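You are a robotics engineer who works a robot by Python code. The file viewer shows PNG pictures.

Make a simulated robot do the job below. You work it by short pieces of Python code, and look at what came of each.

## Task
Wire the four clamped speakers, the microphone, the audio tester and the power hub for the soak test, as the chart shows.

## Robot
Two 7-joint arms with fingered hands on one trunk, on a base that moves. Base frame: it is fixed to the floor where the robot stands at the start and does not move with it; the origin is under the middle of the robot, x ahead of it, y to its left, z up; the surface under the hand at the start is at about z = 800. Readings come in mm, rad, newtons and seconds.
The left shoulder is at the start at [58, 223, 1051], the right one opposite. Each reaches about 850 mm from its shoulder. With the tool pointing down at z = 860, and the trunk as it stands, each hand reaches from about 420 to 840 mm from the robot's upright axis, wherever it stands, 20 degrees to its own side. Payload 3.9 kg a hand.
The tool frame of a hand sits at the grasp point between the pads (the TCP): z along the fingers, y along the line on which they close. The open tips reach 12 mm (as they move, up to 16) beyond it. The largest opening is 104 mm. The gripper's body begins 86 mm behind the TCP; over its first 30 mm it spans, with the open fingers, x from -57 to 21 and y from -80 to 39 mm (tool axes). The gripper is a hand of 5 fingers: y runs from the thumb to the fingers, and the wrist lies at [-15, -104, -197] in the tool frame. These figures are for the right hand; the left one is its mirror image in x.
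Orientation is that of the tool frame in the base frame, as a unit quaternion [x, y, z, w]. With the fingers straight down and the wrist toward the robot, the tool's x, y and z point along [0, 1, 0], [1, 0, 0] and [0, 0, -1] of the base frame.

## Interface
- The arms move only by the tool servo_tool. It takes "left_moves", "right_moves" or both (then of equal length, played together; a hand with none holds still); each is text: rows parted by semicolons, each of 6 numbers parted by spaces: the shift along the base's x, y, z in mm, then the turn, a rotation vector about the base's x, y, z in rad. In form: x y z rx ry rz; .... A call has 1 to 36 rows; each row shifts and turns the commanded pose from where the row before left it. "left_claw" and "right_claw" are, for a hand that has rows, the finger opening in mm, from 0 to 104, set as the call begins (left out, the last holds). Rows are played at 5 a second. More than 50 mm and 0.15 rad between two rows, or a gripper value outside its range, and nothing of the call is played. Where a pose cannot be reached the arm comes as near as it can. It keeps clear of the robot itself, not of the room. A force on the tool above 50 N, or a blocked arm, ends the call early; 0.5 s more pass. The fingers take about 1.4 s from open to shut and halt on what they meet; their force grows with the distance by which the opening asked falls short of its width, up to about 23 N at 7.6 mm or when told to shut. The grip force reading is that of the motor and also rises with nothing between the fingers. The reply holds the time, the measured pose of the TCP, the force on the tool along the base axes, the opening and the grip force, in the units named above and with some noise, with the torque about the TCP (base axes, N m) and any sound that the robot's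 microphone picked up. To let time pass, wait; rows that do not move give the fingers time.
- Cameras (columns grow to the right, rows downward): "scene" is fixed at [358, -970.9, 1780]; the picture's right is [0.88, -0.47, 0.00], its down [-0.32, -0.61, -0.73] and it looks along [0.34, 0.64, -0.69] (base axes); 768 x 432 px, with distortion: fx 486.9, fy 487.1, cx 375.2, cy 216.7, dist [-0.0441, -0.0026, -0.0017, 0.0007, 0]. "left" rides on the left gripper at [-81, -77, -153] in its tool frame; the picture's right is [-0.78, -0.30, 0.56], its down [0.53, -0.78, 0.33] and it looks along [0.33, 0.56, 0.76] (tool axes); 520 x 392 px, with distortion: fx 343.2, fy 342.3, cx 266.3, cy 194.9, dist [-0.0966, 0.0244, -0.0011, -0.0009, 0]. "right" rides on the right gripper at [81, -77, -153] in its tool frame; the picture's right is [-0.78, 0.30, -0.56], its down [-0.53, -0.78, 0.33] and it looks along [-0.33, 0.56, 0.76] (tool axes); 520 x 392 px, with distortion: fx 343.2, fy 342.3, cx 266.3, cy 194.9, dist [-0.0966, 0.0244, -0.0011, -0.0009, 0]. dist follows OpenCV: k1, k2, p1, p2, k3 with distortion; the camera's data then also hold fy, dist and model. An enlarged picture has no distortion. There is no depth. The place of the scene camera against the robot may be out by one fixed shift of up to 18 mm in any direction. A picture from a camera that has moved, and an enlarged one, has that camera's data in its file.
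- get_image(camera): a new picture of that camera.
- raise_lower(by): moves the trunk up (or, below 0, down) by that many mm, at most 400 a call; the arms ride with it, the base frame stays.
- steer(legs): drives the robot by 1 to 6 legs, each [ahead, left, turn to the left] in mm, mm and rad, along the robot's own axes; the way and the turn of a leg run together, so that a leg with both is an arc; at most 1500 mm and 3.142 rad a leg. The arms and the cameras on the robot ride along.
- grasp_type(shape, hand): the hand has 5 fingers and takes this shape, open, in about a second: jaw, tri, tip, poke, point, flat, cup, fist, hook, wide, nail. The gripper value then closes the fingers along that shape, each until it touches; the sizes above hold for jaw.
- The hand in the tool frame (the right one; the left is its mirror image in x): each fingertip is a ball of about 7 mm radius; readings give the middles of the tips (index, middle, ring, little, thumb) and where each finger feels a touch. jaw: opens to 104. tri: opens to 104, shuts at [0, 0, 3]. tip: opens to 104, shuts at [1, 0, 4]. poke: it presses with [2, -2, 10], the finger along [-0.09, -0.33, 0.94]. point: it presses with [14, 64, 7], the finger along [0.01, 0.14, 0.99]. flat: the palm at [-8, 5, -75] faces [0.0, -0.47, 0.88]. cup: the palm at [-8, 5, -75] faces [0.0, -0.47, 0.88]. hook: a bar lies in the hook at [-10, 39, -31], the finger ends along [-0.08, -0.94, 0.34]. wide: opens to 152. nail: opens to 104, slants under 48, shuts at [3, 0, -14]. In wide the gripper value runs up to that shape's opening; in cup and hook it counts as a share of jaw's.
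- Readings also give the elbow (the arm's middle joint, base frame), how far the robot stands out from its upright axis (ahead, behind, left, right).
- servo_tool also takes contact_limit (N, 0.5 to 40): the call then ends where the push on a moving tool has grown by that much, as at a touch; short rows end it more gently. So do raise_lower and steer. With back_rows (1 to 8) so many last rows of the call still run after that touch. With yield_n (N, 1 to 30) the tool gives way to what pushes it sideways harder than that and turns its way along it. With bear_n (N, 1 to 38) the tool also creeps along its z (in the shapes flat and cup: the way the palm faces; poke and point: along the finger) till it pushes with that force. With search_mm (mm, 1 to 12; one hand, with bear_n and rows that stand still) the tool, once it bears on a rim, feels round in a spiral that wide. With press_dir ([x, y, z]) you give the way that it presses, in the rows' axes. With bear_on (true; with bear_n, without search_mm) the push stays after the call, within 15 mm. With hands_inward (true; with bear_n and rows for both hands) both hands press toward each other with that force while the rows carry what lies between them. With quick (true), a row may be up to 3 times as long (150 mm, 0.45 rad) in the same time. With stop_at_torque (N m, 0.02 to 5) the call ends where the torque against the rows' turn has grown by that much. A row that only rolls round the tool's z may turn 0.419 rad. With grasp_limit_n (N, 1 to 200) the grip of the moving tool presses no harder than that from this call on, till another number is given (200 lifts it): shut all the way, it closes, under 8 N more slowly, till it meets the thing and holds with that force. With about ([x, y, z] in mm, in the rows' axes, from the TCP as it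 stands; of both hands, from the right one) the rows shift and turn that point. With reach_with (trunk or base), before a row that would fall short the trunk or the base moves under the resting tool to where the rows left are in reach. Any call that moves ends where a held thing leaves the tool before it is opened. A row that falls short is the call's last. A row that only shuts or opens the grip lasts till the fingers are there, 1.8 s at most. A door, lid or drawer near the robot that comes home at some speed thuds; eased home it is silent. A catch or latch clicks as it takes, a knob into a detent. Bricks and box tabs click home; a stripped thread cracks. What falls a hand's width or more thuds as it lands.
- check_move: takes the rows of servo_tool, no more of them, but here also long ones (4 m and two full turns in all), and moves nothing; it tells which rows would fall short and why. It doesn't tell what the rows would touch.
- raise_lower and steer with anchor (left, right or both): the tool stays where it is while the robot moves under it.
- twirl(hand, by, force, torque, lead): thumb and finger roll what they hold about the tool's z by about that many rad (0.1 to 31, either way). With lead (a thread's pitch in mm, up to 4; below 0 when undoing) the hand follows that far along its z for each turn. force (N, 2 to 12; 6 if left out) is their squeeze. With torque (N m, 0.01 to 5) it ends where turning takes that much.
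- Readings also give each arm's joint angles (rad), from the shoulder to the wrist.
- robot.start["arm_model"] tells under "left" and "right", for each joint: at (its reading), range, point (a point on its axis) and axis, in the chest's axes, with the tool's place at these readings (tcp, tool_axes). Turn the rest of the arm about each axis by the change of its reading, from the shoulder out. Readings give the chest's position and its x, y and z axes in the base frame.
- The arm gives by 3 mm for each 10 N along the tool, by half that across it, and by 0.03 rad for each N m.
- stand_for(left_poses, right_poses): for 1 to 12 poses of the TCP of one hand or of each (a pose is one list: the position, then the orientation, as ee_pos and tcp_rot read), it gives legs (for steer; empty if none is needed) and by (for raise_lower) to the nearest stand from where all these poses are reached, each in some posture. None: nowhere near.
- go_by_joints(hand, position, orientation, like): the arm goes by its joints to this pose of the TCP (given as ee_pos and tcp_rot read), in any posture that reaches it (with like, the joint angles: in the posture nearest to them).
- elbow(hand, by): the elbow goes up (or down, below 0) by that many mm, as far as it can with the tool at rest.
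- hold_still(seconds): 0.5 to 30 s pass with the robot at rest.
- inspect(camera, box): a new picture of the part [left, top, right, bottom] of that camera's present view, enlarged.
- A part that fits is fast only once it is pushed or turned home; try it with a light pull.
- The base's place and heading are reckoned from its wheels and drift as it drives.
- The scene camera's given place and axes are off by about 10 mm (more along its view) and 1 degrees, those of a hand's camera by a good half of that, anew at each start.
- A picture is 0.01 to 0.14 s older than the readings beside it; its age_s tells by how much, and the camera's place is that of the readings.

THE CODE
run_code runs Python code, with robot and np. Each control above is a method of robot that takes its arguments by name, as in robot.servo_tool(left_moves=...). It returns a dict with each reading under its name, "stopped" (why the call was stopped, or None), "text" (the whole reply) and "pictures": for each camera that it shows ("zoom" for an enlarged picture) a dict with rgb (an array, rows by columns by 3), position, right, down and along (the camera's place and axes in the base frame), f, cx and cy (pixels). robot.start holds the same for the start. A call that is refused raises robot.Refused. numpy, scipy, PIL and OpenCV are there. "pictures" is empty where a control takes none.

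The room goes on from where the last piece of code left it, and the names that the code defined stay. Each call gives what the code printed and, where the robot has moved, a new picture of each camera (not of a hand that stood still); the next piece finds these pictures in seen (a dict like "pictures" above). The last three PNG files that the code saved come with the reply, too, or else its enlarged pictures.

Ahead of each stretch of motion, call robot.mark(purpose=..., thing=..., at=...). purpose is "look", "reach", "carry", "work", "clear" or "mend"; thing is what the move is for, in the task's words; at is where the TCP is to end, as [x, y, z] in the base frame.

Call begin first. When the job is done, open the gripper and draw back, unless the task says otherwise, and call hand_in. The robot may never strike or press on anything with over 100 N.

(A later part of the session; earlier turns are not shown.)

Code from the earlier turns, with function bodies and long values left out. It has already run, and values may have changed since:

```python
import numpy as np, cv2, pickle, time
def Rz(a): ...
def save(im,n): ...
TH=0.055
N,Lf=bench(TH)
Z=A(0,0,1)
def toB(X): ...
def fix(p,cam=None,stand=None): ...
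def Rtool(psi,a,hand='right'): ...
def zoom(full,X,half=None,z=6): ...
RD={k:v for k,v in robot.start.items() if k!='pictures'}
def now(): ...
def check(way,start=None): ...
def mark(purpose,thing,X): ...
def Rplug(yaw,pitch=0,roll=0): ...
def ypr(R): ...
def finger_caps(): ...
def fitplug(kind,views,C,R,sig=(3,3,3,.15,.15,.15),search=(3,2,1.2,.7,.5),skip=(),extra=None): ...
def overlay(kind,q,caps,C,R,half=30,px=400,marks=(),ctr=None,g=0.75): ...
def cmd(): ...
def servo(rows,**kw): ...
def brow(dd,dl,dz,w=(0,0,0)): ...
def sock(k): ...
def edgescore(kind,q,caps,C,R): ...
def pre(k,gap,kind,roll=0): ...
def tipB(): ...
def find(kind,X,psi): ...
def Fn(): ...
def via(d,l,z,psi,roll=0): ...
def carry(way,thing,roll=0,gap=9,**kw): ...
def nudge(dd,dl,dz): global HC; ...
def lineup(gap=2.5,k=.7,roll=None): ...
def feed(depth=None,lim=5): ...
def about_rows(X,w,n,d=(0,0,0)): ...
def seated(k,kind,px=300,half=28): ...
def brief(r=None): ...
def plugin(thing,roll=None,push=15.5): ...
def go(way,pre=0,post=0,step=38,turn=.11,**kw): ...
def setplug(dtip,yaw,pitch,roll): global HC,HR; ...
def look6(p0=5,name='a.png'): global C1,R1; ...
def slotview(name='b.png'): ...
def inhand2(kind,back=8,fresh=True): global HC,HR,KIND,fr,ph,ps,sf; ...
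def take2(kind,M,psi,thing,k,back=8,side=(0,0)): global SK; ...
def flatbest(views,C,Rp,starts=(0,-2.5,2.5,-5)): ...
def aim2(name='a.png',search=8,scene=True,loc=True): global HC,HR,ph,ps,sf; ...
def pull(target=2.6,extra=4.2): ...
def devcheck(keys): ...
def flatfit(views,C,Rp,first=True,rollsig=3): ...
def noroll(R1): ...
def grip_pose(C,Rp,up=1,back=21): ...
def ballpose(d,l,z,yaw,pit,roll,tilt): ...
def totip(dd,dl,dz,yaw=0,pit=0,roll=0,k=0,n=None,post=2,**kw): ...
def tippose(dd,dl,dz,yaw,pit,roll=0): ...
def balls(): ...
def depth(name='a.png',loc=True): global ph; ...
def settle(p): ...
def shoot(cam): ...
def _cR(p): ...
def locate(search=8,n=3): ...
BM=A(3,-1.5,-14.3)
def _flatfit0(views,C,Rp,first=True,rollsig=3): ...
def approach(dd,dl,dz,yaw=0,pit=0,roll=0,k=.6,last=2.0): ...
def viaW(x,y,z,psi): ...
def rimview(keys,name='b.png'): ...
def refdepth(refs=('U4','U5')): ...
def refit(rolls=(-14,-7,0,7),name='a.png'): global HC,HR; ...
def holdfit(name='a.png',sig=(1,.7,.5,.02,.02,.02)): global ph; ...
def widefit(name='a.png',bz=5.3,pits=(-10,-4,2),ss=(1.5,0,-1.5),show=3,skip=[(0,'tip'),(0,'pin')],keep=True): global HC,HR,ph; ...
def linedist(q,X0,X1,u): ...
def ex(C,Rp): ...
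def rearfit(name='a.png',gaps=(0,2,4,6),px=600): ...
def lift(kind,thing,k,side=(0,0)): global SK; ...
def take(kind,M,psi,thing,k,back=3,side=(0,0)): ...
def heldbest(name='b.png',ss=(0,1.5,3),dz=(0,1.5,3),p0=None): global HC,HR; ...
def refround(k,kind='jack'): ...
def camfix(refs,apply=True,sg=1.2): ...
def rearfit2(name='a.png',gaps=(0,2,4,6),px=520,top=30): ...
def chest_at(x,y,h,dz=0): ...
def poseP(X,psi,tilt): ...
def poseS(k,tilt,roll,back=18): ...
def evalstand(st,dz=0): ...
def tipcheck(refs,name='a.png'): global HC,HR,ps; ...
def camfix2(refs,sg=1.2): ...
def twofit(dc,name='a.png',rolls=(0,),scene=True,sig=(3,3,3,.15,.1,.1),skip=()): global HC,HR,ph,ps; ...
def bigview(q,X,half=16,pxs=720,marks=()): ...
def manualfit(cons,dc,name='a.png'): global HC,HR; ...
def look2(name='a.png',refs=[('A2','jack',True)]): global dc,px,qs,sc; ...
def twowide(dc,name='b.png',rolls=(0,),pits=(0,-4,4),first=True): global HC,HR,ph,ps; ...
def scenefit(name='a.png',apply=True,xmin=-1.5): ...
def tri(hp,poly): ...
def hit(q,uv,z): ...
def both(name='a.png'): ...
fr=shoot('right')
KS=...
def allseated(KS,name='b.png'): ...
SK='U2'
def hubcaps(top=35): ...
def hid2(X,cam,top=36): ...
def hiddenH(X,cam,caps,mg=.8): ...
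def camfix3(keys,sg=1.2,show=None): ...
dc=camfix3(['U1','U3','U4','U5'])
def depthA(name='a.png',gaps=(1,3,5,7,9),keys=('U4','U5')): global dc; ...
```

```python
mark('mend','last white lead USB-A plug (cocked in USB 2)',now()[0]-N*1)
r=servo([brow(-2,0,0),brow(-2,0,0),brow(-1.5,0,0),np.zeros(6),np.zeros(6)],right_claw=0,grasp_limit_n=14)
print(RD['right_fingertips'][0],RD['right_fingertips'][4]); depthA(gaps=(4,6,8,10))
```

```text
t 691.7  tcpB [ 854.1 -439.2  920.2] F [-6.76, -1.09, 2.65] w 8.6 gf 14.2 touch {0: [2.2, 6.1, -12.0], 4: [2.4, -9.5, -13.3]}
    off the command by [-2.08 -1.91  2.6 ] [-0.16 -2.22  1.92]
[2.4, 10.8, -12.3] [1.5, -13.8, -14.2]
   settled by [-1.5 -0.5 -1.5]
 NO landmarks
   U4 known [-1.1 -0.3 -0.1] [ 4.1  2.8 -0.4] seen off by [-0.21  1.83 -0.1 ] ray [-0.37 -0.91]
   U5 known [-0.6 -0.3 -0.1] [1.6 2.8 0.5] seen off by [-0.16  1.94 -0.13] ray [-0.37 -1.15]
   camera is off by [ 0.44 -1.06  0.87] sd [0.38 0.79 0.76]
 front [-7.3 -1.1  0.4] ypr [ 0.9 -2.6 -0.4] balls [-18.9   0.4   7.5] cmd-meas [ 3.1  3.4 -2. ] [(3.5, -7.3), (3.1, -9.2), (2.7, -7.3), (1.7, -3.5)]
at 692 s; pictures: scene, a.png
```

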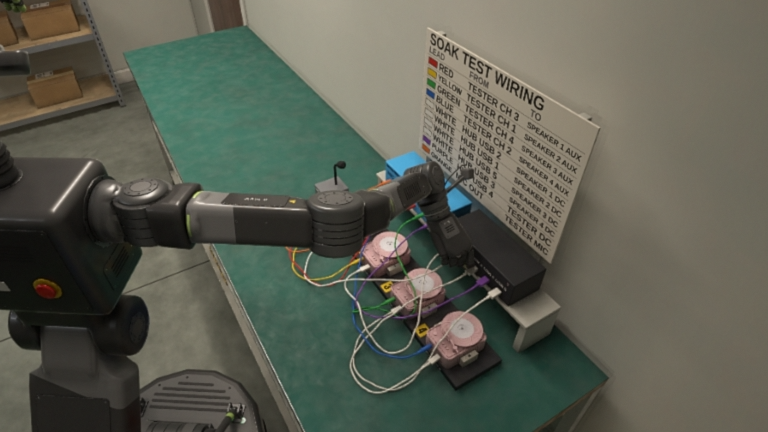

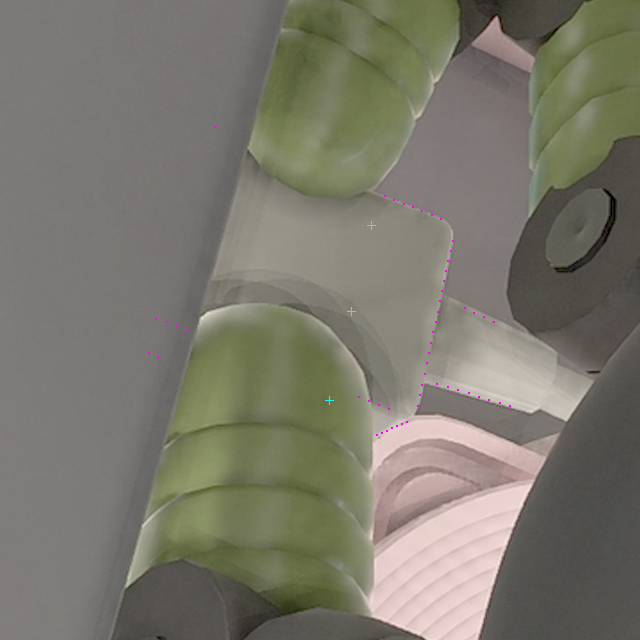

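```python
mark('work','last white lead USB-A plug into hub USB 2',pre(SK,-9.5,'A')[0])
r=servo([brow(0,.2,1.4),brow(1.4,.7,.2),brow(1.4,.7,0),brow(1.2,.6,0),np.zeros(6),np.zeros(6)],right_claw=0,grasp_limit_n=200)
print(RD['right_fingertips'][0],RD['right_fingertips'][4],RD['right_wrist_torque']); depthA(gaps=(2,4,6,8))
```

```text
t 693.0  tcpB [ 855.8 -438.2  921.3] F [-10.68, -2.25, 1.53] w 8.8 gf 23.1 touch {0: [0.7, 6.6, -11.3], 4: [0.5, -8.9, -11.8]}
    off the command by [-4.32 -3.11  2.1 ] [-3.8   0.1  -2.35]
[2.4, 10.8, -12.3] [1.5, -13.8, -14.2] [0.03, -0.14, -0.05]
   settled by [-1.1 -0.7 -1.9]
 NO landmarks
   U4 known [-1.1 -0.3 -0.1] [ 4.1  2.8 -0.4] seen off by [ 0.76  2.65 -0.04] ray [-0.39 -0.92]
   U5 known [-0.6 -0.3 -0.1] [1.6 2.8 0.5] seen off by [0.91 3.3  0.04] ray [-0.38 -1.16]
   camera is off by [-0.21 -1.24  1.62] sd [0.39 0.79 0.76]
 front [-6.5 -1.1  0.6] ypr [-0.8 -3.8 -2.2] balls [-17.5   1.1   8.9] cmd-meas [ 5.7  5.  -1.8] [(3.9, -6.5), (3.8, -6.6), (1.9, -1.6), (1.7, -4.2)]
at 693 s; pictures: scene, a.png
```

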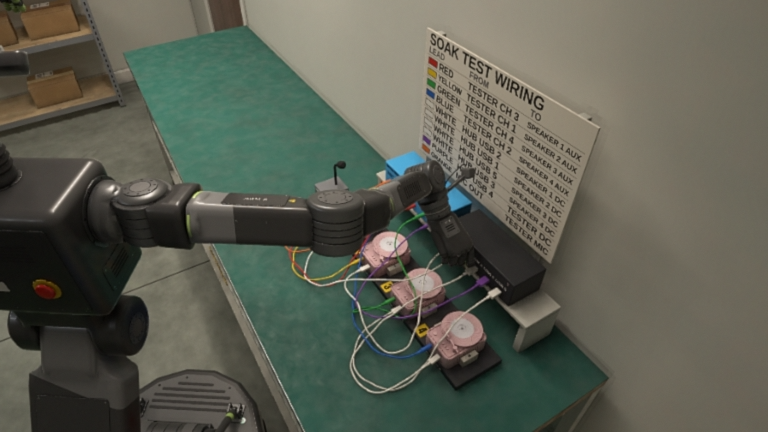

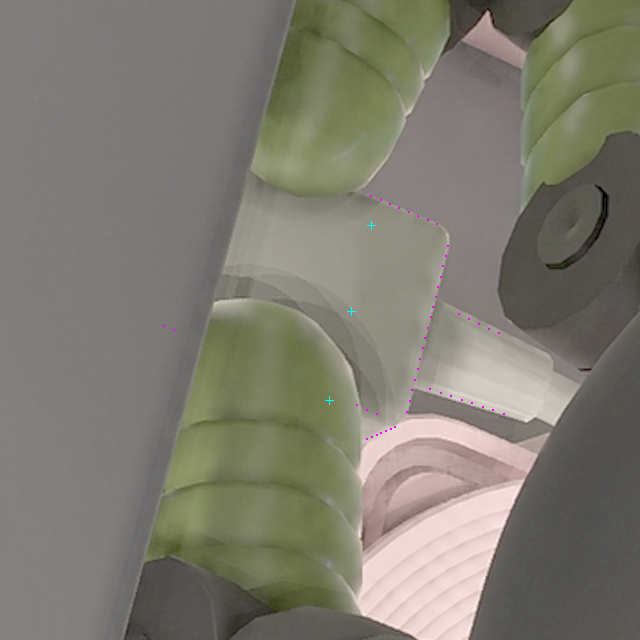

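```python
import inspect as _i
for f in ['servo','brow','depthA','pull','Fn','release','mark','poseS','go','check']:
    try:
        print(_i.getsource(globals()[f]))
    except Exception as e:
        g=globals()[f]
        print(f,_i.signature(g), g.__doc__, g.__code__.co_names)
from PIL import Image
p=robot.get_image(camera='right')
Image.fromarray(p['pictures']['right']['rgb']).resize((1040,784),Image.BICUBIC).save('/tmp/now_r.png')
p=robot.get_image(camera='scene')
Image.fromarray(p['pictures']['scene']['rgb']).resize((1536,864),Image.BICUBIC).save('/tmp/now_s.png')
```

```text
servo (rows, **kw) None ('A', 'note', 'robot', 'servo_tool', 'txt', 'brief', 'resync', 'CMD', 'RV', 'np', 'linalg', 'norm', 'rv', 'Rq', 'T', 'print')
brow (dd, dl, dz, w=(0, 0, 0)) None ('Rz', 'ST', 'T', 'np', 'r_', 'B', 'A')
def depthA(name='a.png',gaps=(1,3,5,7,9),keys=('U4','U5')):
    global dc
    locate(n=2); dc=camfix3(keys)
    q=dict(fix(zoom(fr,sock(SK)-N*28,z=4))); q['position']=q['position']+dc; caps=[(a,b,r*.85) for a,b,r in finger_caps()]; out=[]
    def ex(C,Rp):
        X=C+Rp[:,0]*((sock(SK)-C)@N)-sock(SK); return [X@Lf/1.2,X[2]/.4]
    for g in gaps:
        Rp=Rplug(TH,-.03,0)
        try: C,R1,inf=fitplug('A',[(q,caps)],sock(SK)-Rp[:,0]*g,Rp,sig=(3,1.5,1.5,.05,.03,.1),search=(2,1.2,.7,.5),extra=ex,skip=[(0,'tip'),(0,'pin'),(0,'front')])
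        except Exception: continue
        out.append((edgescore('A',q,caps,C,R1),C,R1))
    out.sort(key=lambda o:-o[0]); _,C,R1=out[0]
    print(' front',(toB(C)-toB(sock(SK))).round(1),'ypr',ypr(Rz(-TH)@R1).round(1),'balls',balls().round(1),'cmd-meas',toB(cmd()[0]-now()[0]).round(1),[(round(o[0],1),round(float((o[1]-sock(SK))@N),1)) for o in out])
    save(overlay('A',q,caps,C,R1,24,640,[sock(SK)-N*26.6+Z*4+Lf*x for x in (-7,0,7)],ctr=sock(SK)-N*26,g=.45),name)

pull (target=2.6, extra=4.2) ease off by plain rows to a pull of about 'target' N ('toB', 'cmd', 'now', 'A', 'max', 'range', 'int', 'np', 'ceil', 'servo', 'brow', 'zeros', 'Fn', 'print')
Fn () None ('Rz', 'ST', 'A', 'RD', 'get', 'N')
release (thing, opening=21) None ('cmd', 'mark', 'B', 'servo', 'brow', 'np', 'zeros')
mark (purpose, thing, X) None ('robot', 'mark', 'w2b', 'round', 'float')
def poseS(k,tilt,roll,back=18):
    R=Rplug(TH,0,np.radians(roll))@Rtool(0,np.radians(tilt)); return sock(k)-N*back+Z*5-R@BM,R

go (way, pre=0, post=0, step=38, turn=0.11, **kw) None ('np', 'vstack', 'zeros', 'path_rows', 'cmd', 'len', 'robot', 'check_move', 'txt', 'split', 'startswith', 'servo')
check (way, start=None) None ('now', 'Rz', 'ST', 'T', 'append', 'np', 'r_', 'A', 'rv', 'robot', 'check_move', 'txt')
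at 693 s; pictures: now_r.png, now_s.png
```

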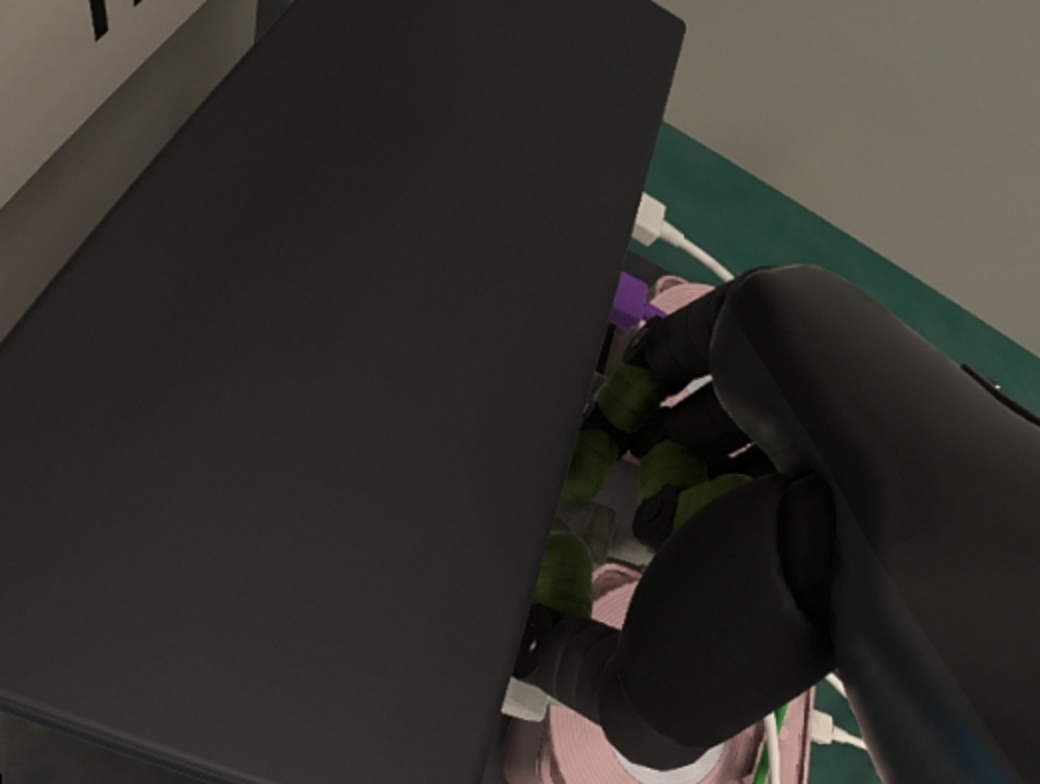

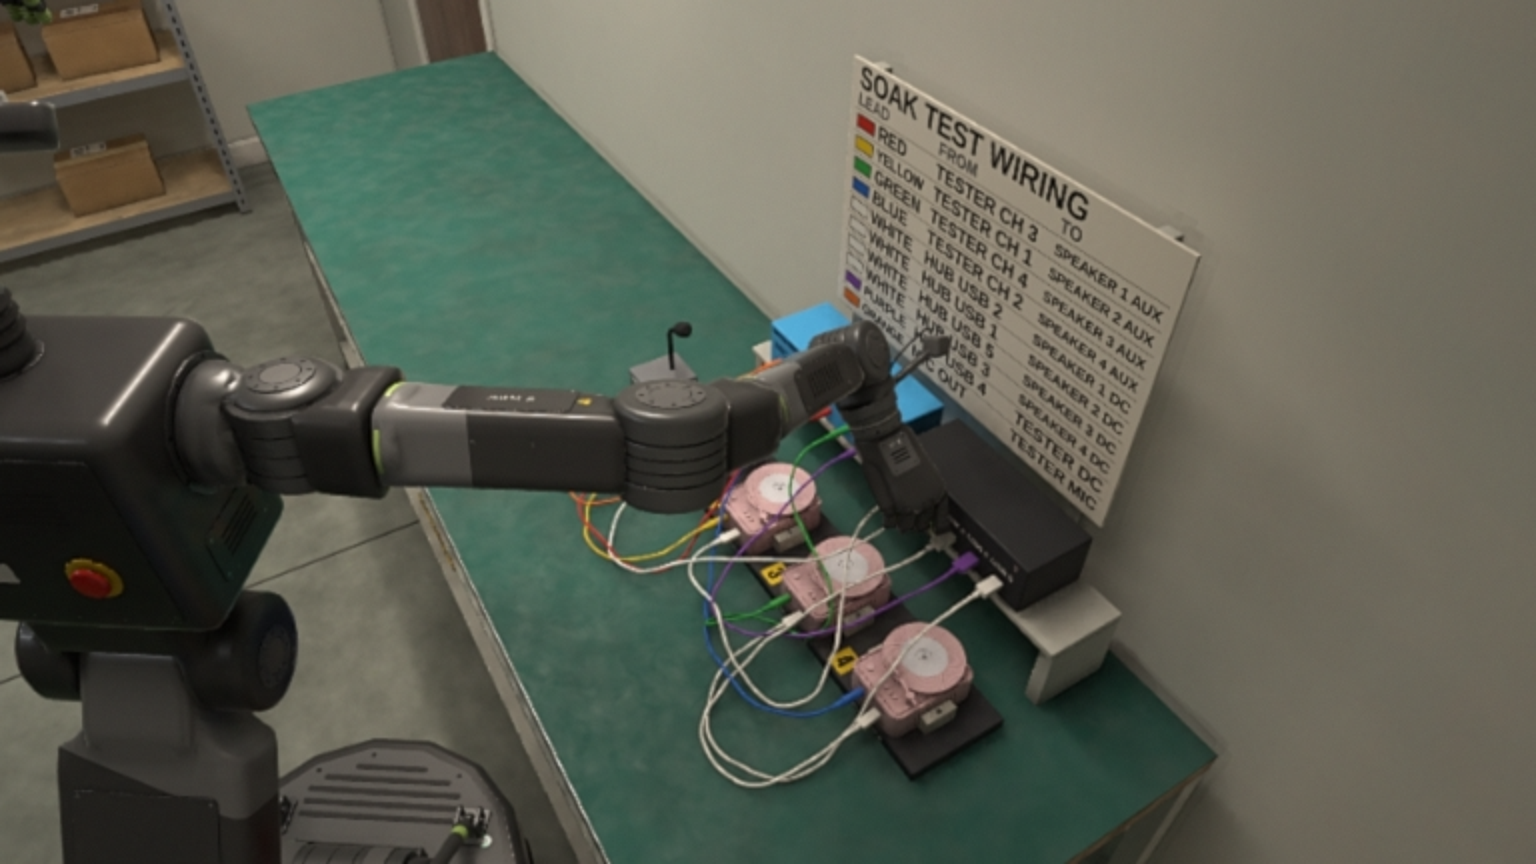

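```python
print(balls().round(1), Fn(), toB(cmd()[0]-now()[0]).round(1))
mark('work','white lead USB-A plug into hub USB 2',cmd()[0]+N*4)
servo([brow(1.3,0.4,0),brow(1.3,0.4,0),brow(1.2,0.4,0),np.zeros(6)],right_claw=0,grasp_limit_n=200)
print(Fn())
depthA(gaps=(1,3,5,7))
```

```text
[-17.5   1.1   8.9] 10.73715197185718 [ 5.7  5.  -1.8]
t 693.9  tcpB [ 858.2 -437.8  921.5] F [-11.9, -4.2, 2.2] w 8.4 gf 23.2 touch {0: [0.9, 6.6, -9.9], 4: [-0.2, -9.3, -8.7]}
    off the command by [-5.68 -3.92  2.3 ] [-3.62  0.14 -4.34]
12.009646144431526
   settled by [-0.1 -1.3 -0.9]
 NO landmarks
   U4 known [-1.1 -0.3 -0.1] [ 4.1  2.8 -0.4] seen off by [0.6  0.83 0.01] ray [-0.4  -0.91]
   U5 known [-0.6 -0.3 -0.1] [1.6 2.8 0.5] seen off by [0.75 1.11 0.1 ] ray [-0.4  -1.15]
   camera is off by [-0.4  -0.32  0.56] sd [0.4  0.79 0.76]
 front [-5.3 -0.5  0.3] ypr [-3.9 -2.1 -3.2] balls [-14.2   1.9   9.1] cmd-meas [ 6.3  5.4 -2. ] [(4.2, -5.3), (4.1, -5.3), (3.8, -5.3), (2.0, -0.8)]
at 694 s; pictures: scene, right, a.png
```

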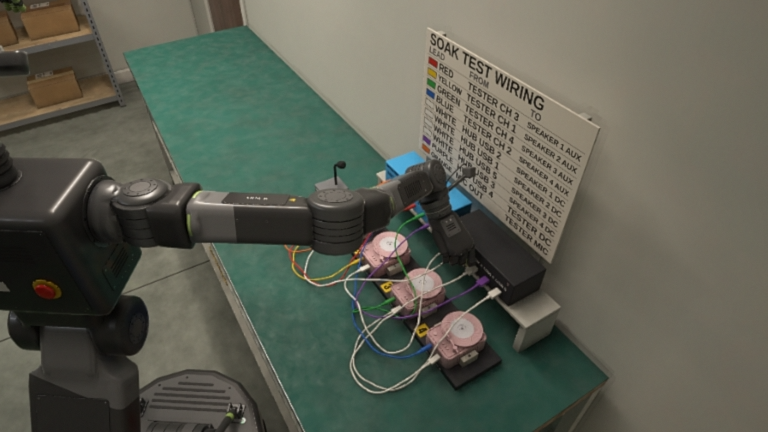

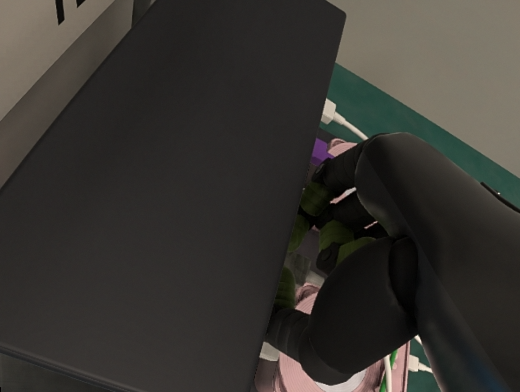

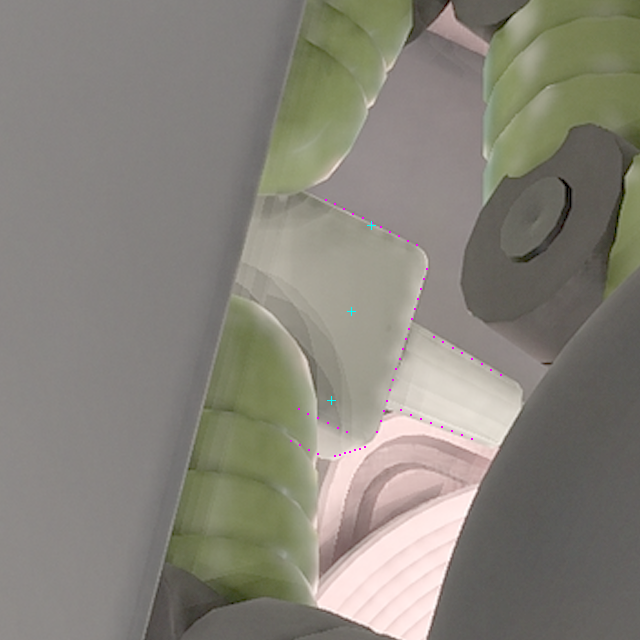

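```python
mark('work','white lead USB-A plug into hub USB 2',cmd()[0]+N*2.5)
servo([brow(0.5,-1.0,0),brow(1.0,-0.7,0),brow(1.0,-0.3,0),np.zeros(6)],right_claw=0,grasp_limit_n=200)
print(Fn())
depthA(gaps=(1,3,5,7))
```

```text
t 694.9  tcpB [ 861.4 -439.4  922.3] F [-9.9, -1.4, 2.6] w 8.4 gf 23.4 touch {0: [0.5, 6.2, -9.0], 4: [0.3, -9.4, -7.1]}
    off the command by [-5.04 -3.59  3.1 ] [-3.8   0.1  -2.35]
9.934361397213037
   settled by [ 0.8  0.6 -2.1]
 NO landmarks
   U4 known [-1.1 -0.3 -0.1] [ 4.1  2.8 -0.4] seen off by [ 0.77  2.31 -0.07] ray [-0.43 -0.91]
   U5 known [-0.6 -0.3 -0.1] [1.6 2.8 0.5] seen off by [1.15 3.31 0.09] ray [-0.43 -1.15]
   camera is off by [-0.21 -0.99  1.71] sd [0.41 0.78 0.75]
 front [-4.6  4.3 -0.3] ypr [10.2 -0.8 -5.1] balls [-10.    1.4   9.8] cmd-meas [ 4.6  3.8 -2.7] [(2.0, -4.6), (1.8, -3.3), (1.8, -3.5), (1.8, -3.2)]
at 695 s; pictures: scene, right, a.png
```

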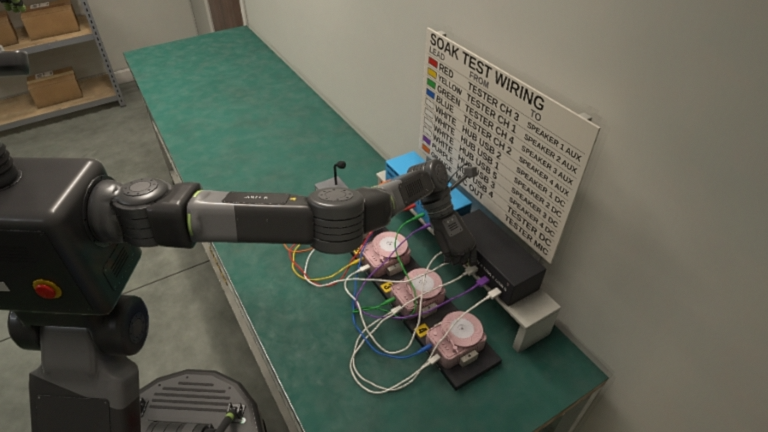

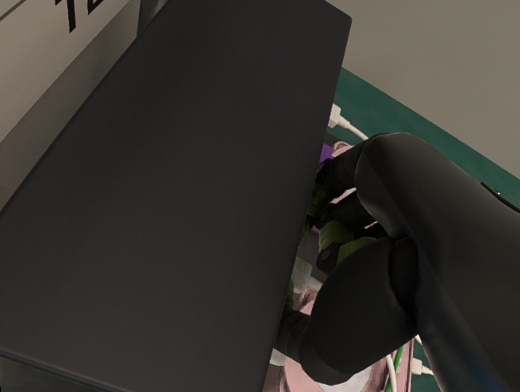

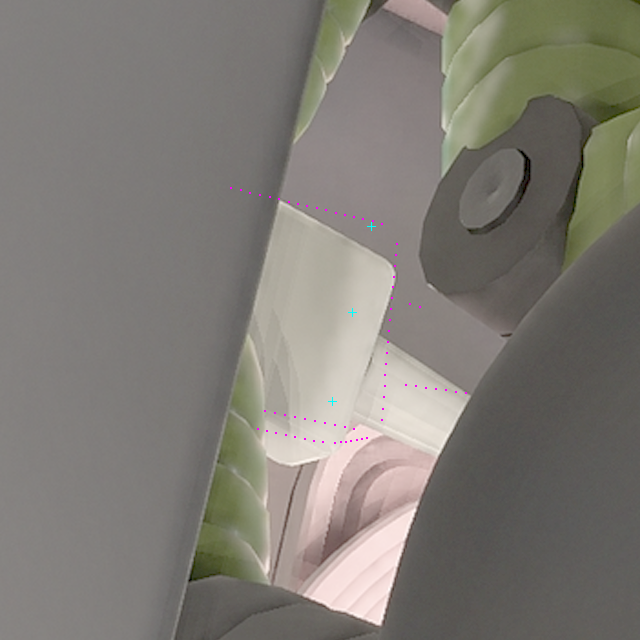

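```python
depthA(name='a.png',gaps=(0.5,2,3,4,5))
depthA(name='b.png',gaps=(0.5,2,3,4,5))
r=robot.inspect(camera='right',box=[250,80,410,380])
Image.fromarray(r['pictures']['zoom']['rgb']).save('/tmp/c.png')
print(r['pictures']['zoom']['rgb'].shape)
```

```text
settled by [ 0.2  1.  -1.7]
 NO landmarks
   U4 known [-1.1 -0.3 -0.1] [ 4.1  2.8 -0.4] seen off by [ 0.77  2.31 -0.07] ray [-0.43 -0.91]
   U5 known [-0.6 -0.3 -0.1] [1.6 2.8 0.5] seen off by [1.15 3.31 0.09] ray [-0.43 -1.15]
   camera is off by [-0.21 -0.99  1.71] sd [0.41 0.78 0.75]
 front [ 0.   1.7 -0.2] ypr [ 0.4 -0.8 -0.5] balls [-10.    1.4   9.8] cmd-meas [ 4.6  3.8 -2.7] [(2.0, 0.0), (1.9, -3.2), (1.8, -3.5), (1.8, -3.3), (1.8, -3.4)]
   settled by [ 0.2  1.  -1.7]
 NO landmarks
   U4 known [-1.1 -0.3 -0.1] [ 4.1  2.8 -0.4] seen off by [ 0.77  2.32 -0.07] ray [-0.43 -0.91]
   U5 known [-0.6 -0.3 -0.1] [1.6 2.8 0.5] seen off by [1.15 3.31 0.09] ray [-0.43 -1.15]
   camera is off by [-0.22 -1.    1.7 ] sd [0.41 0.78 0.75]
 front [-3.3  1.5  0. ] ypr [ 2.9 -2.  -3.3] balls [-10.    1.4   9.8] cmd-meas [ 4.6  3.8 -2.7] [(1.8, -3.3), (1.8, -3.2), (1.8, -3.4), (1.8, -3.4), (1.7, 0.0)]
(392, 520, 3)
at 695 s; pictures: a.png, b.png, c.png
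```

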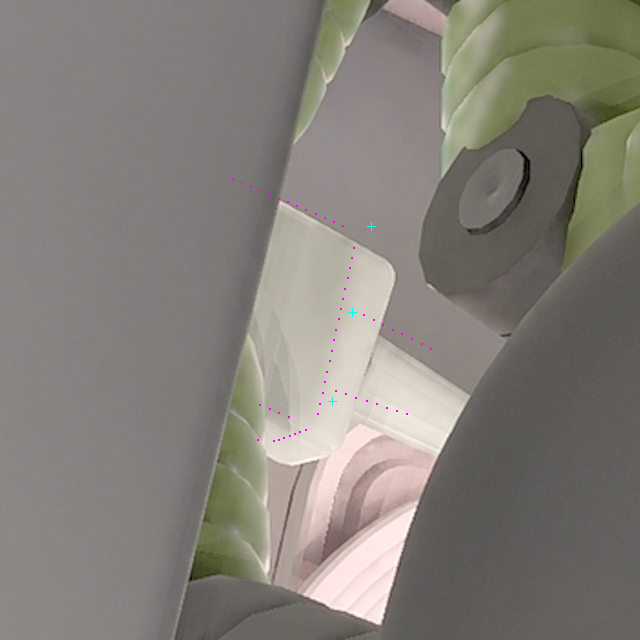

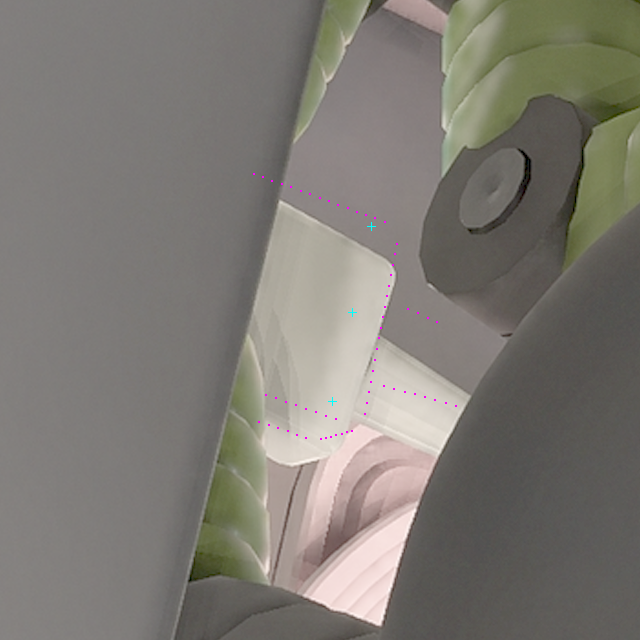

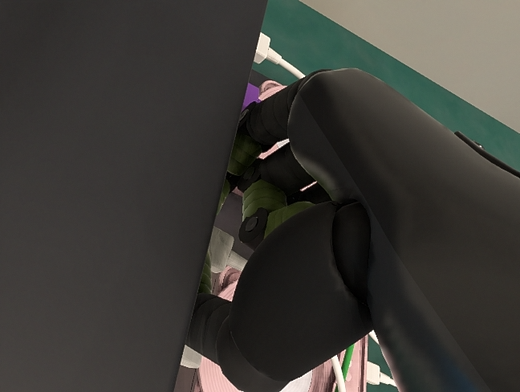

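```python
S=sock('U2')
for a,b,r in finger_caps():
    print((toB(a)-toB(S)).round(1),(toB(b)-toB(S)).round(1),r)
print(BM, ypr(Rz(-TH)@now()[1]@Rtool(0,np.radians(15)).T).round(1), ypr(Rz(-TH)@cmd()[1]@Rtool(0,np.radians(15)).T).round(1))
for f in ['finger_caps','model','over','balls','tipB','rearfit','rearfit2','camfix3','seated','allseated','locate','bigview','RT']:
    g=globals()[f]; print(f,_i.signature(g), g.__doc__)
print(RD.keys())
print(RD.get('text','')[:3000])
import glob; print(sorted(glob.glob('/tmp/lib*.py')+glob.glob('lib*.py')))
Image.fromarray(seen['scene']['rgb']).save('/tmp/c.png')
```

```text
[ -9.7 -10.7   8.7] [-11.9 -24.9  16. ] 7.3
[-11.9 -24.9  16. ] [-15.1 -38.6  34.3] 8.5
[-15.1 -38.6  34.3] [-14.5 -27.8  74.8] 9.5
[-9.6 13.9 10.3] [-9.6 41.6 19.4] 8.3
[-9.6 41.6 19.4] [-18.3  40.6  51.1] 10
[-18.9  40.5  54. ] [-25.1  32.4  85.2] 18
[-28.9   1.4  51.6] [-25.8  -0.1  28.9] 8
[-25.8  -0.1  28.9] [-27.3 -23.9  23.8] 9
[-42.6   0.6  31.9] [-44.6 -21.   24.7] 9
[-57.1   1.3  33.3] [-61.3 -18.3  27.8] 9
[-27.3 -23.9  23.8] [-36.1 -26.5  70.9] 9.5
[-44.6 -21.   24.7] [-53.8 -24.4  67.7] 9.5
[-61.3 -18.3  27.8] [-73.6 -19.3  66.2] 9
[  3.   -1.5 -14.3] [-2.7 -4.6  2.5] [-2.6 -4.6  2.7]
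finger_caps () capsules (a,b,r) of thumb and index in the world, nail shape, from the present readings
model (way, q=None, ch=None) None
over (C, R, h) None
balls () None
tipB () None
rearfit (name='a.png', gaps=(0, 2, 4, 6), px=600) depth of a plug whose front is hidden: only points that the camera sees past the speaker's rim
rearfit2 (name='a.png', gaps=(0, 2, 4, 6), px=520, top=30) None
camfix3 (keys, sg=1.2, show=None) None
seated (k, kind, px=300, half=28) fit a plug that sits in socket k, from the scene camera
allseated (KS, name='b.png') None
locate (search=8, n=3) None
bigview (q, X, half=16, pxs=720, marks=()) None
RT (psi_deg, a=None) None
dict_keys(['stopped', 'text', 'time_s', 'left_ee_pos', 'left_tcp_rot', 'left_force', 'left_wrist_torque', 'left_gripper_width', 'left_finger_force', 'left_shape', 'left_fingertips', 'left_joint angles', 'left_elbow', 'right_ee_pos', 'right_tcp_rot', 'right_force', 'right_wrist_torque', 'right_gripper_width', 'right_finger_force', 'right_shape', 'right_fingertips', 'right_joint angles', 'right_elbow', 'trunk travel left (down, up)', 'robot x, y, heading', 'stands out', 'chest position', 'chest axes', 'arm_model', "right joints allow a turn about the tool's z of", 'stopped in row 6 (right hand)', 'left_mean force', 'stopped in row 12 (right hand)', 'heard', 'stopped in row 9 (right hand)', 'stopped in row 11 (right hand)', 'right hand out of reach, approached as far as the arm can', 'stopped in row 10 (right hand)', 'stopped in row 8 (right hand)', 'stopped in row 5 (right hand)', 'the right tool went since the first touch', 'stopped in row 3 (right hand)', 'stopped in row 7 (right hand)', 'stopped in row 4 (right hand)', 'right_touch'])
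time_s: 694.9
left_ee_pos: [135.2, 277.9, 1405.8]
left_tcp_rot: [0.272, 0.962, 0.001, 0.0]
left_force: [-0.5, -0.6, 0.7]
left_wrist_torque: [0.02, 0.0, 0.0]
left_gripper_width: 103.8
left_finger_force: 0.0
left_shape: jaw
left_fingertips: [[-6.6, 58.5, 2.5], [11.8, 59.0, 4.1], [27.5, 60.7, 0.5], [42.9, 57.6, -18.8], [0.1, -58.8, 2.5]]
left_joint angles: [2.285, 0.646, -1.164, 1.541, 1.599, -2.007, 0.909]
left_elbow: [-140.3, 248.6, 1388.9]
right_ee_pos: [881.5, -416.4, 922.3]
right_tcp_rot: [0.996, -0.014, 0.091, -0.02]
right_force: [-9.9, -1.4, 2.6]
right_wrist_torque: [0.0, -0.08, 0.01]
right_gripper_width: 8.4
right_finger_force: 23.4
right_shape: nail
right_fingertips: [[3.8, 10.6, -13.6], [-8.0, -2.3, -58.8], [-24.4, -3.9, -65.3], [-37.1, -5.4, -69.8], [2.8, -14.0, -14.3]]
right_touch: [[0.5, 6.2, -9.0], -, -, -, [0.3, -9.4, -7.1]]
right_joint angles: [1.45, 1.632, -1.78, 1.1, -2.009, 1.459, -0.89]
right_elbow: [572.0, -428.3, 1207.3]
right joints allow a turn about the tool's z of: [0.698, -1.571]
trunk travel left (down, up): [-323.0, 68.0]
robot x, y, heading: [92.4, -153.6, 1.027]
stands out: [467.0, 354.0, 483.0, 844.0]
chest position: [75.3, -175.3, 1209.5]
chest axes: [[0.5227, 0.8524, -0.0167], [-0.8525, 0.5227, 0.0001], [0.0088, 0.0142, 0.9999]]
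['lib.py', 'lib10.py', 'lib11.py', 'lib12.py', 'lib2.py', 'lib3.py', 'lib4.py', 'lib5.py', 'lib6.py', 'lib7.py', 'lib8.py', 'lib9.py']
at 695 s; pictures: c.png
```

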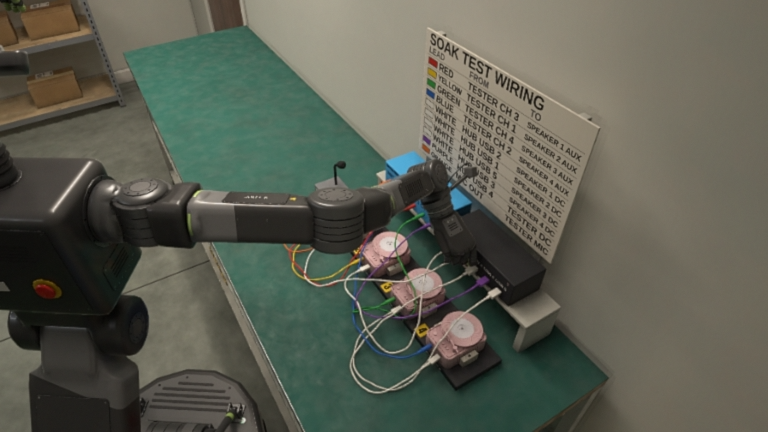

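```python
P0,R0=now()
Rn=Rplug(TH,0,np.radians(6))@Rtool(0,np.radians(15))
def tp(d,l,z,R=Rn): return S+N*d+Lf*l+Z*z-R@BM
print(toB(P0+R0@BM)-toB(S), balls())
way=[(tp(-16,1.6,13,R0),R0),(tp(-34,2,11.5),Rn),(tp(-36.5,2,4),Rn)]
print(check(way,cmd()))
mark('mend','white lead USB-A plug: new grip behind its body',way[-1][0])
e=toB(now()[0])-toB(cmd()[0])
servo([brow(*(e*0.55)),brow(*(e*0.45))],right_claw=0,grasp_limit_n=200)
print(balls().round(1))
Pc,Rc=cmd()
go([(Pc+Z*1.5,Rc)]+way,post=1,step=11,right_claw=14)
print(balls().round(1))
depthA(gaps=(0.5,2,3,4,5))
```

```text
[-10.02   1.42   9.83] [-10.02   1.42   9.83]
every row is in reach
right fingertips at the last pose, as now bent (base frame): [[856.0, -429.0, 930.0], [834.0, -422.0, 972.0], [816.0, -420.0, 973.0], [803.0, -419.0, 975.0], [856.0, -405.0, 932.0]]
t 695.8  tcpB [ 862.5 -439.2  921.4] F [-1.4, 0.3, -1.4] w 7.8 gf 23.0 touch {0: [0.9, 5.9, -7.7], 4: [-0.6, -10.4, -6.9]}
[-9.5  2.   9.3]
t 698.0  tcpB [ 837.1 -441.   917.2] F [-0.4, 0.3, 2.3] w 15.1 gf 0.0 touch None
    off the command by [ 0.52 -2.62  1.13] [-0.34  7.06  7.17]
[-35.9  -0.6   5.1]
   settled by [-1.2  0.2 -0.9]
 NO landmarks
   U4 known [-1.1 -0.3 -0.1] [ 4.1  2.8 -0.4] seen off by [ 0.02  0.28 -0.15] ray [-0.17 -0.84]
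   U5 known [-0.6 -0.3 -0.1] [1.6 2.8 0.5] seen off by [ 0.11  0.64 -0.17] ray [-0.16 -1.07]
   camera is off by [-0.01 -0.12  0.51] sd [0.3  0.78 0.8 ]
 front [-3.3 -0.2  0.1] ypr [-3.4 -1.9 -5. ] balls [-37.2  -0.6   4.8] cmd-meas [ 0.8  2.6 -0.8] [(5.3, -3.3), (5.3, -3.3), (5.3, -3.3), (5.3, -3.3), (4.4, -4.5)]
at 698 s; pictures: scene, right, a.png
```

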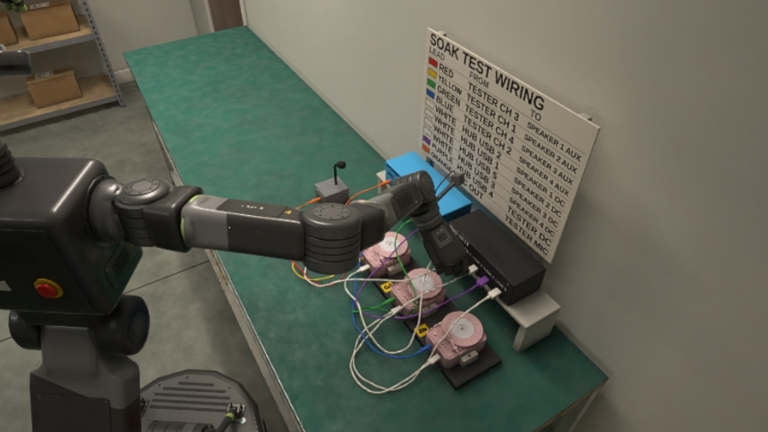

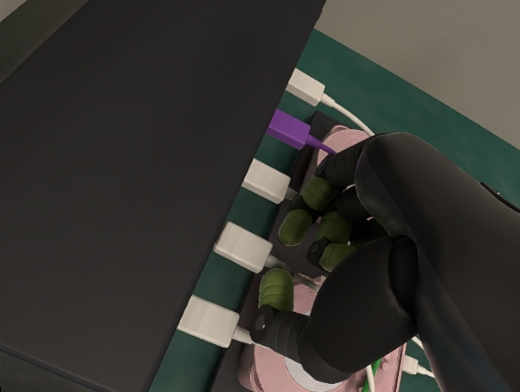

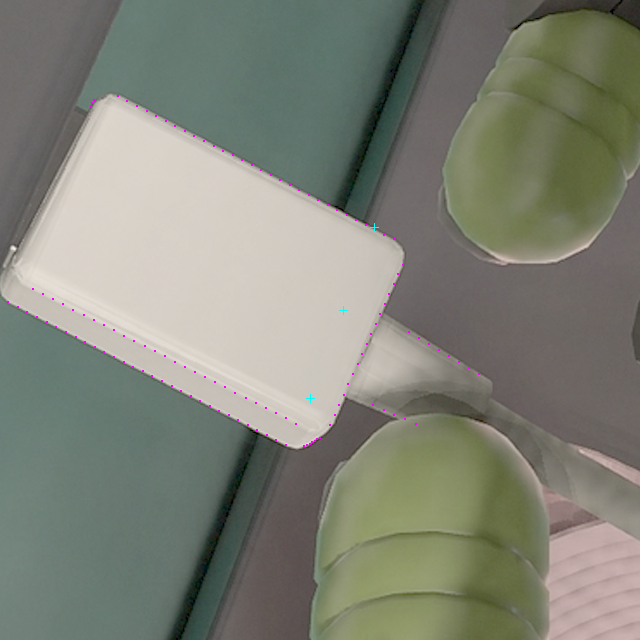

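```python
mark('work','white lead USB-A plug home in hub USB 2',cmd()[0]+N*11)
servo([brow(0.5,0,0),np.zeros(6)],right_claw=0,grasp_limit_n=13)
print(balls().round(1))
servo([brow(2,0.2,0),brow(2,0.3,-0.3),brow(2,0.3,-0.3),brow(2,0.3,-0.3),brow(1.5,0.2,0),brow(1.5,0.2,0),np.zeros(6)],right_claw=0,grasp_limit_n=200)
print(Fn(),balls().round(1))
depthA(gaps=(0.3,1,2,3))
```

```text
t 699.8  tcpB [ 836.7 -440.9  917. ] F [-1.6, -0.7, -0.1] w 0.2 gf 6.5 touch {0: [7.3, 0.9, -9.2], 4: [4.4, -4.9, -9.7]}
    off the command by [-0.38 -2.53  0.93] [0.03 6.92 5.21]
[-36.3  -0.5   4.9]
t 701.4  tcpB [ 842.4 -440.   916.6] F [-15.2, -0.8, 1.2] w 0.2 gf 23.0 touch {0: [4.1, 2.1, -8.2], 4: [4.4, -4.5, -8.0]}
    heard: snap
    off the command by [-5.73 -3.33  1.43] [-4.05  9.13  4.78]
15.216117119061273 [-30.7   0.4   4.5]
   settled by [-1.7 -0.4 -1.1]
 NO landmarks
   U4 known [-1.1 -0.3 -0.1] [ 4.1  2.8 -0.4] seen off by [ 0.08  1.46 -0.18] ray [-0.2  -0.85]
   U5 known [-0.6 -0.3 -0.1] [1.6 2.8 0.5] seen off by [ 0.14  1.84 -0.16] ray [-0.2  -1.08]
   camera is off by [ 0.05 -0.82  1.  ] sd [0.31 0.78 0.8 ]
 front [ 0.1 -0.3 -0.1] ypr [-0.3 -0.  -4. ] balls [-32.3  -0.9   4.4] cmd-meas [ 7.4  4.4 -1.3] [(5.4, 0.1), (5.4, 0.1), (5.4, 0.1), (4.9, -3.2)]
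at 701 s; pictures: scene, right, a.png
```

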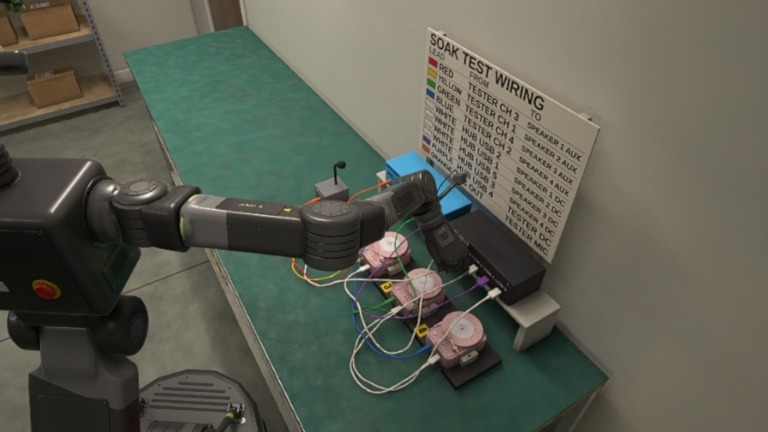

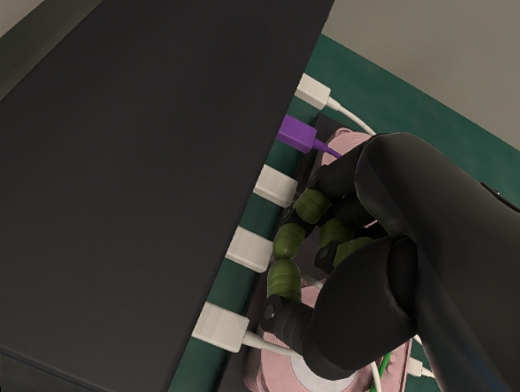

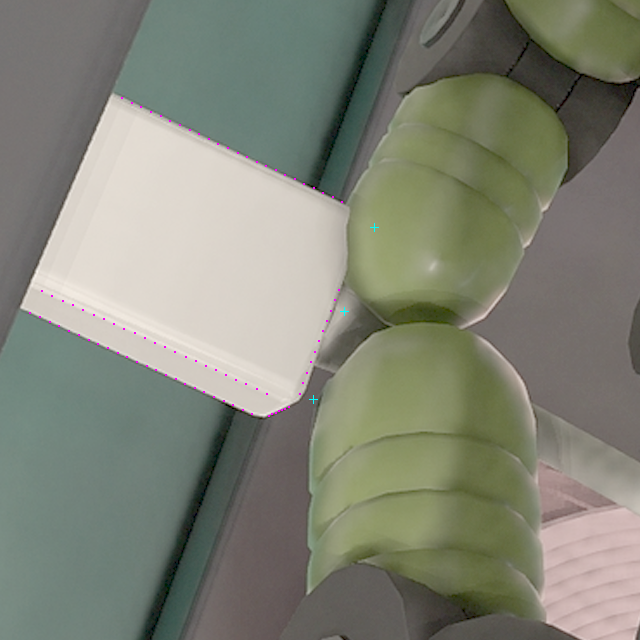

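```python
mark('work','light pull on the USB 2 plug',now()[0]-N*3)
pull(extra=3.2)
depthA(gaps=(0.3,1,2,3))
```

```text
t 702.7  tcpB [ 840.1 -441.1  916.2] F [2.75, 2.06, 0.93] w 0.2 gf 22.9 touch {0: [3.6, -0.4, -8.4], 4: [5.4, -5.0, -7.7]}
    off the command by [2.56 0.29 0.36] [-0.74  4.61 11.05]
   pull 2.8 N
   settled by [-0.1  0.2 -1. ]
 NO landmarks
   U4 known [-1.1 -0.3 -0.1] [ 4.1  2.8 -0.4] seen off by [ 0.94  1.83 -0.12] ray [-0.19 -0.84]
   U5 known [-0.6 -0.3 -0.1] [1.6 2.8 0.5] seen off by [ 1.06  2.17 -0.09] ray [-0.19 -1.08]
   camera is off by [-0.76 -0.96  1.15] sd [0.31 0.77 0.8 ]
 front [-0.1 -0.1 -0.1] ypr [ 0.2  0.1 -4.1] balls [-33.8  -1.5   4.3] cmd-meas [-1.7  0.5 -0.5] [(5.3, -0.1), (5.3, -0.1), (5.3, -0.1), (4.9, -3.4)]
at 703 s; pictures: scene, left, a.png
```

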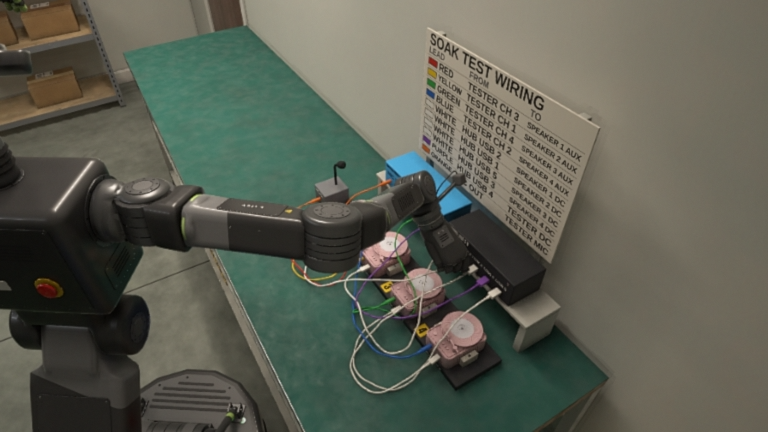

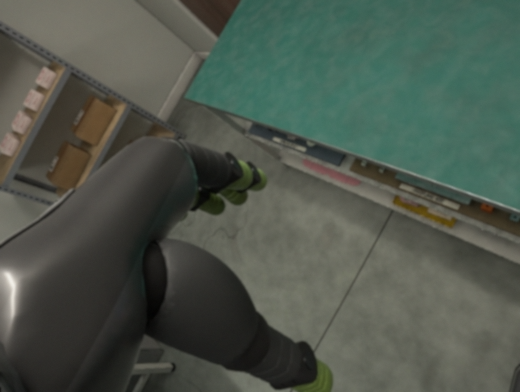

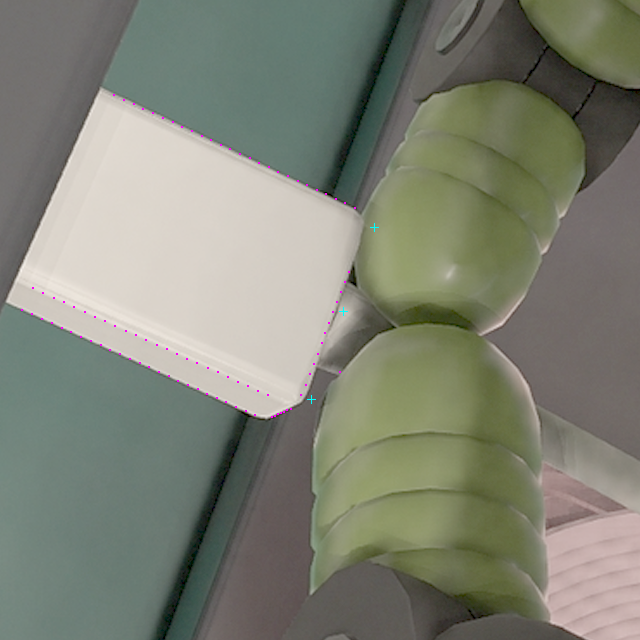

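```python
r=robot.inspect(camera='scene',box=[330,250,458,322])
z=r['pictures']['zoom']; print(z['rgb'].shape)
Image.fromarray(z['rgb']).resize((1536,864),Image.BICUBIC).save('/tmp/c.png')
print(KS)
res=allseated(KS+[('U2','A')]) if ('U2','A') not in KS else allseated(KS)
```

```text
(435, 768, 3)
[('OUT', 'jack'), ('MIC', 'jack'), ('CH1', 'jack'), ('CH2', 'jack'), ('CH3', 'jack'), ('CH4', 'jack'), ('TDC', 'barrel'), ('U1', 'A'), ('U3', 'A'), ('U4', 'A'), ('U5', 'A'), ('A1', 'jack'), ('D1', 'C'), ('A2', 'jack'), ('D2', 'C'), ('A3', 'jack'), ('D3', 'C'), ('A4', 'jack'), ('D4', 'C')]
OUT gap -0.2 [ 0.44  0.08 -0.  ] [-0.2, -0.2, 3.0]
MIC gap -0.2 [ 1.01 -0.08  0.  ] [-0.2, -0.2, 3.2]
CH1 gap -2.8 [-1.48 -1.95 -0.03] [-2.8, -1.1, 6.0]
CH2 gap 0.5 [ 2.32  1.14 -0.02] [0.5, 2.4, 5.9]
CH3 gap 2.4 [ 5.19  4.25 -0.19] [2.4, 2.8, 5.7]
CH4 gap 7.5 [-1.14 -1.05 -0.01] [7.5, 4.5, 0.2]
TDC gap -0.8 [-1.35 -1.07 -0.01] [-0.8, 2.0, 7.5]
U1 gap 0.3 [-1.91 -1.44  0.02] [0.3, -2.7, 4.1]
U3 gap 0.8 [ 2.51  3.94 -0.16] [0.8, 0.8, 6.6]
U4 gap 1.1 [ 3.93  2.55 -0.21] [1.1, 1.0, 6.2]
U5 gap 0.6 [1.68 2.6  0.28] [0.6, 0.6, 4.0]
A1 gap 2.0 [-7.02 -7.36 -0.45] [2.0, 0.2, 4.3]
Traceback (most recent call last):
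  File "code368", line 5, in <module>
    res=allseated(KS+[('U2','A')]) if ('U2','A') not in KS else allseated(KS)
        ~~~~~~~~~^^^^^^^^^^^^^^^^^
  File "code340", line 6, in allseated
    ims=[seated(k,kind,240,26) for k,kind in KS]
         ~~~~~~^^^^^^^^^^^^^^^
ValueError: matmul: Input operand 1 has a mismatch in its core dimension 0, with gufunc signature (n?,k),(k,m?)->(n?,m?) (size 3 is different from 0)
at 703 s; pictures: c.png
```

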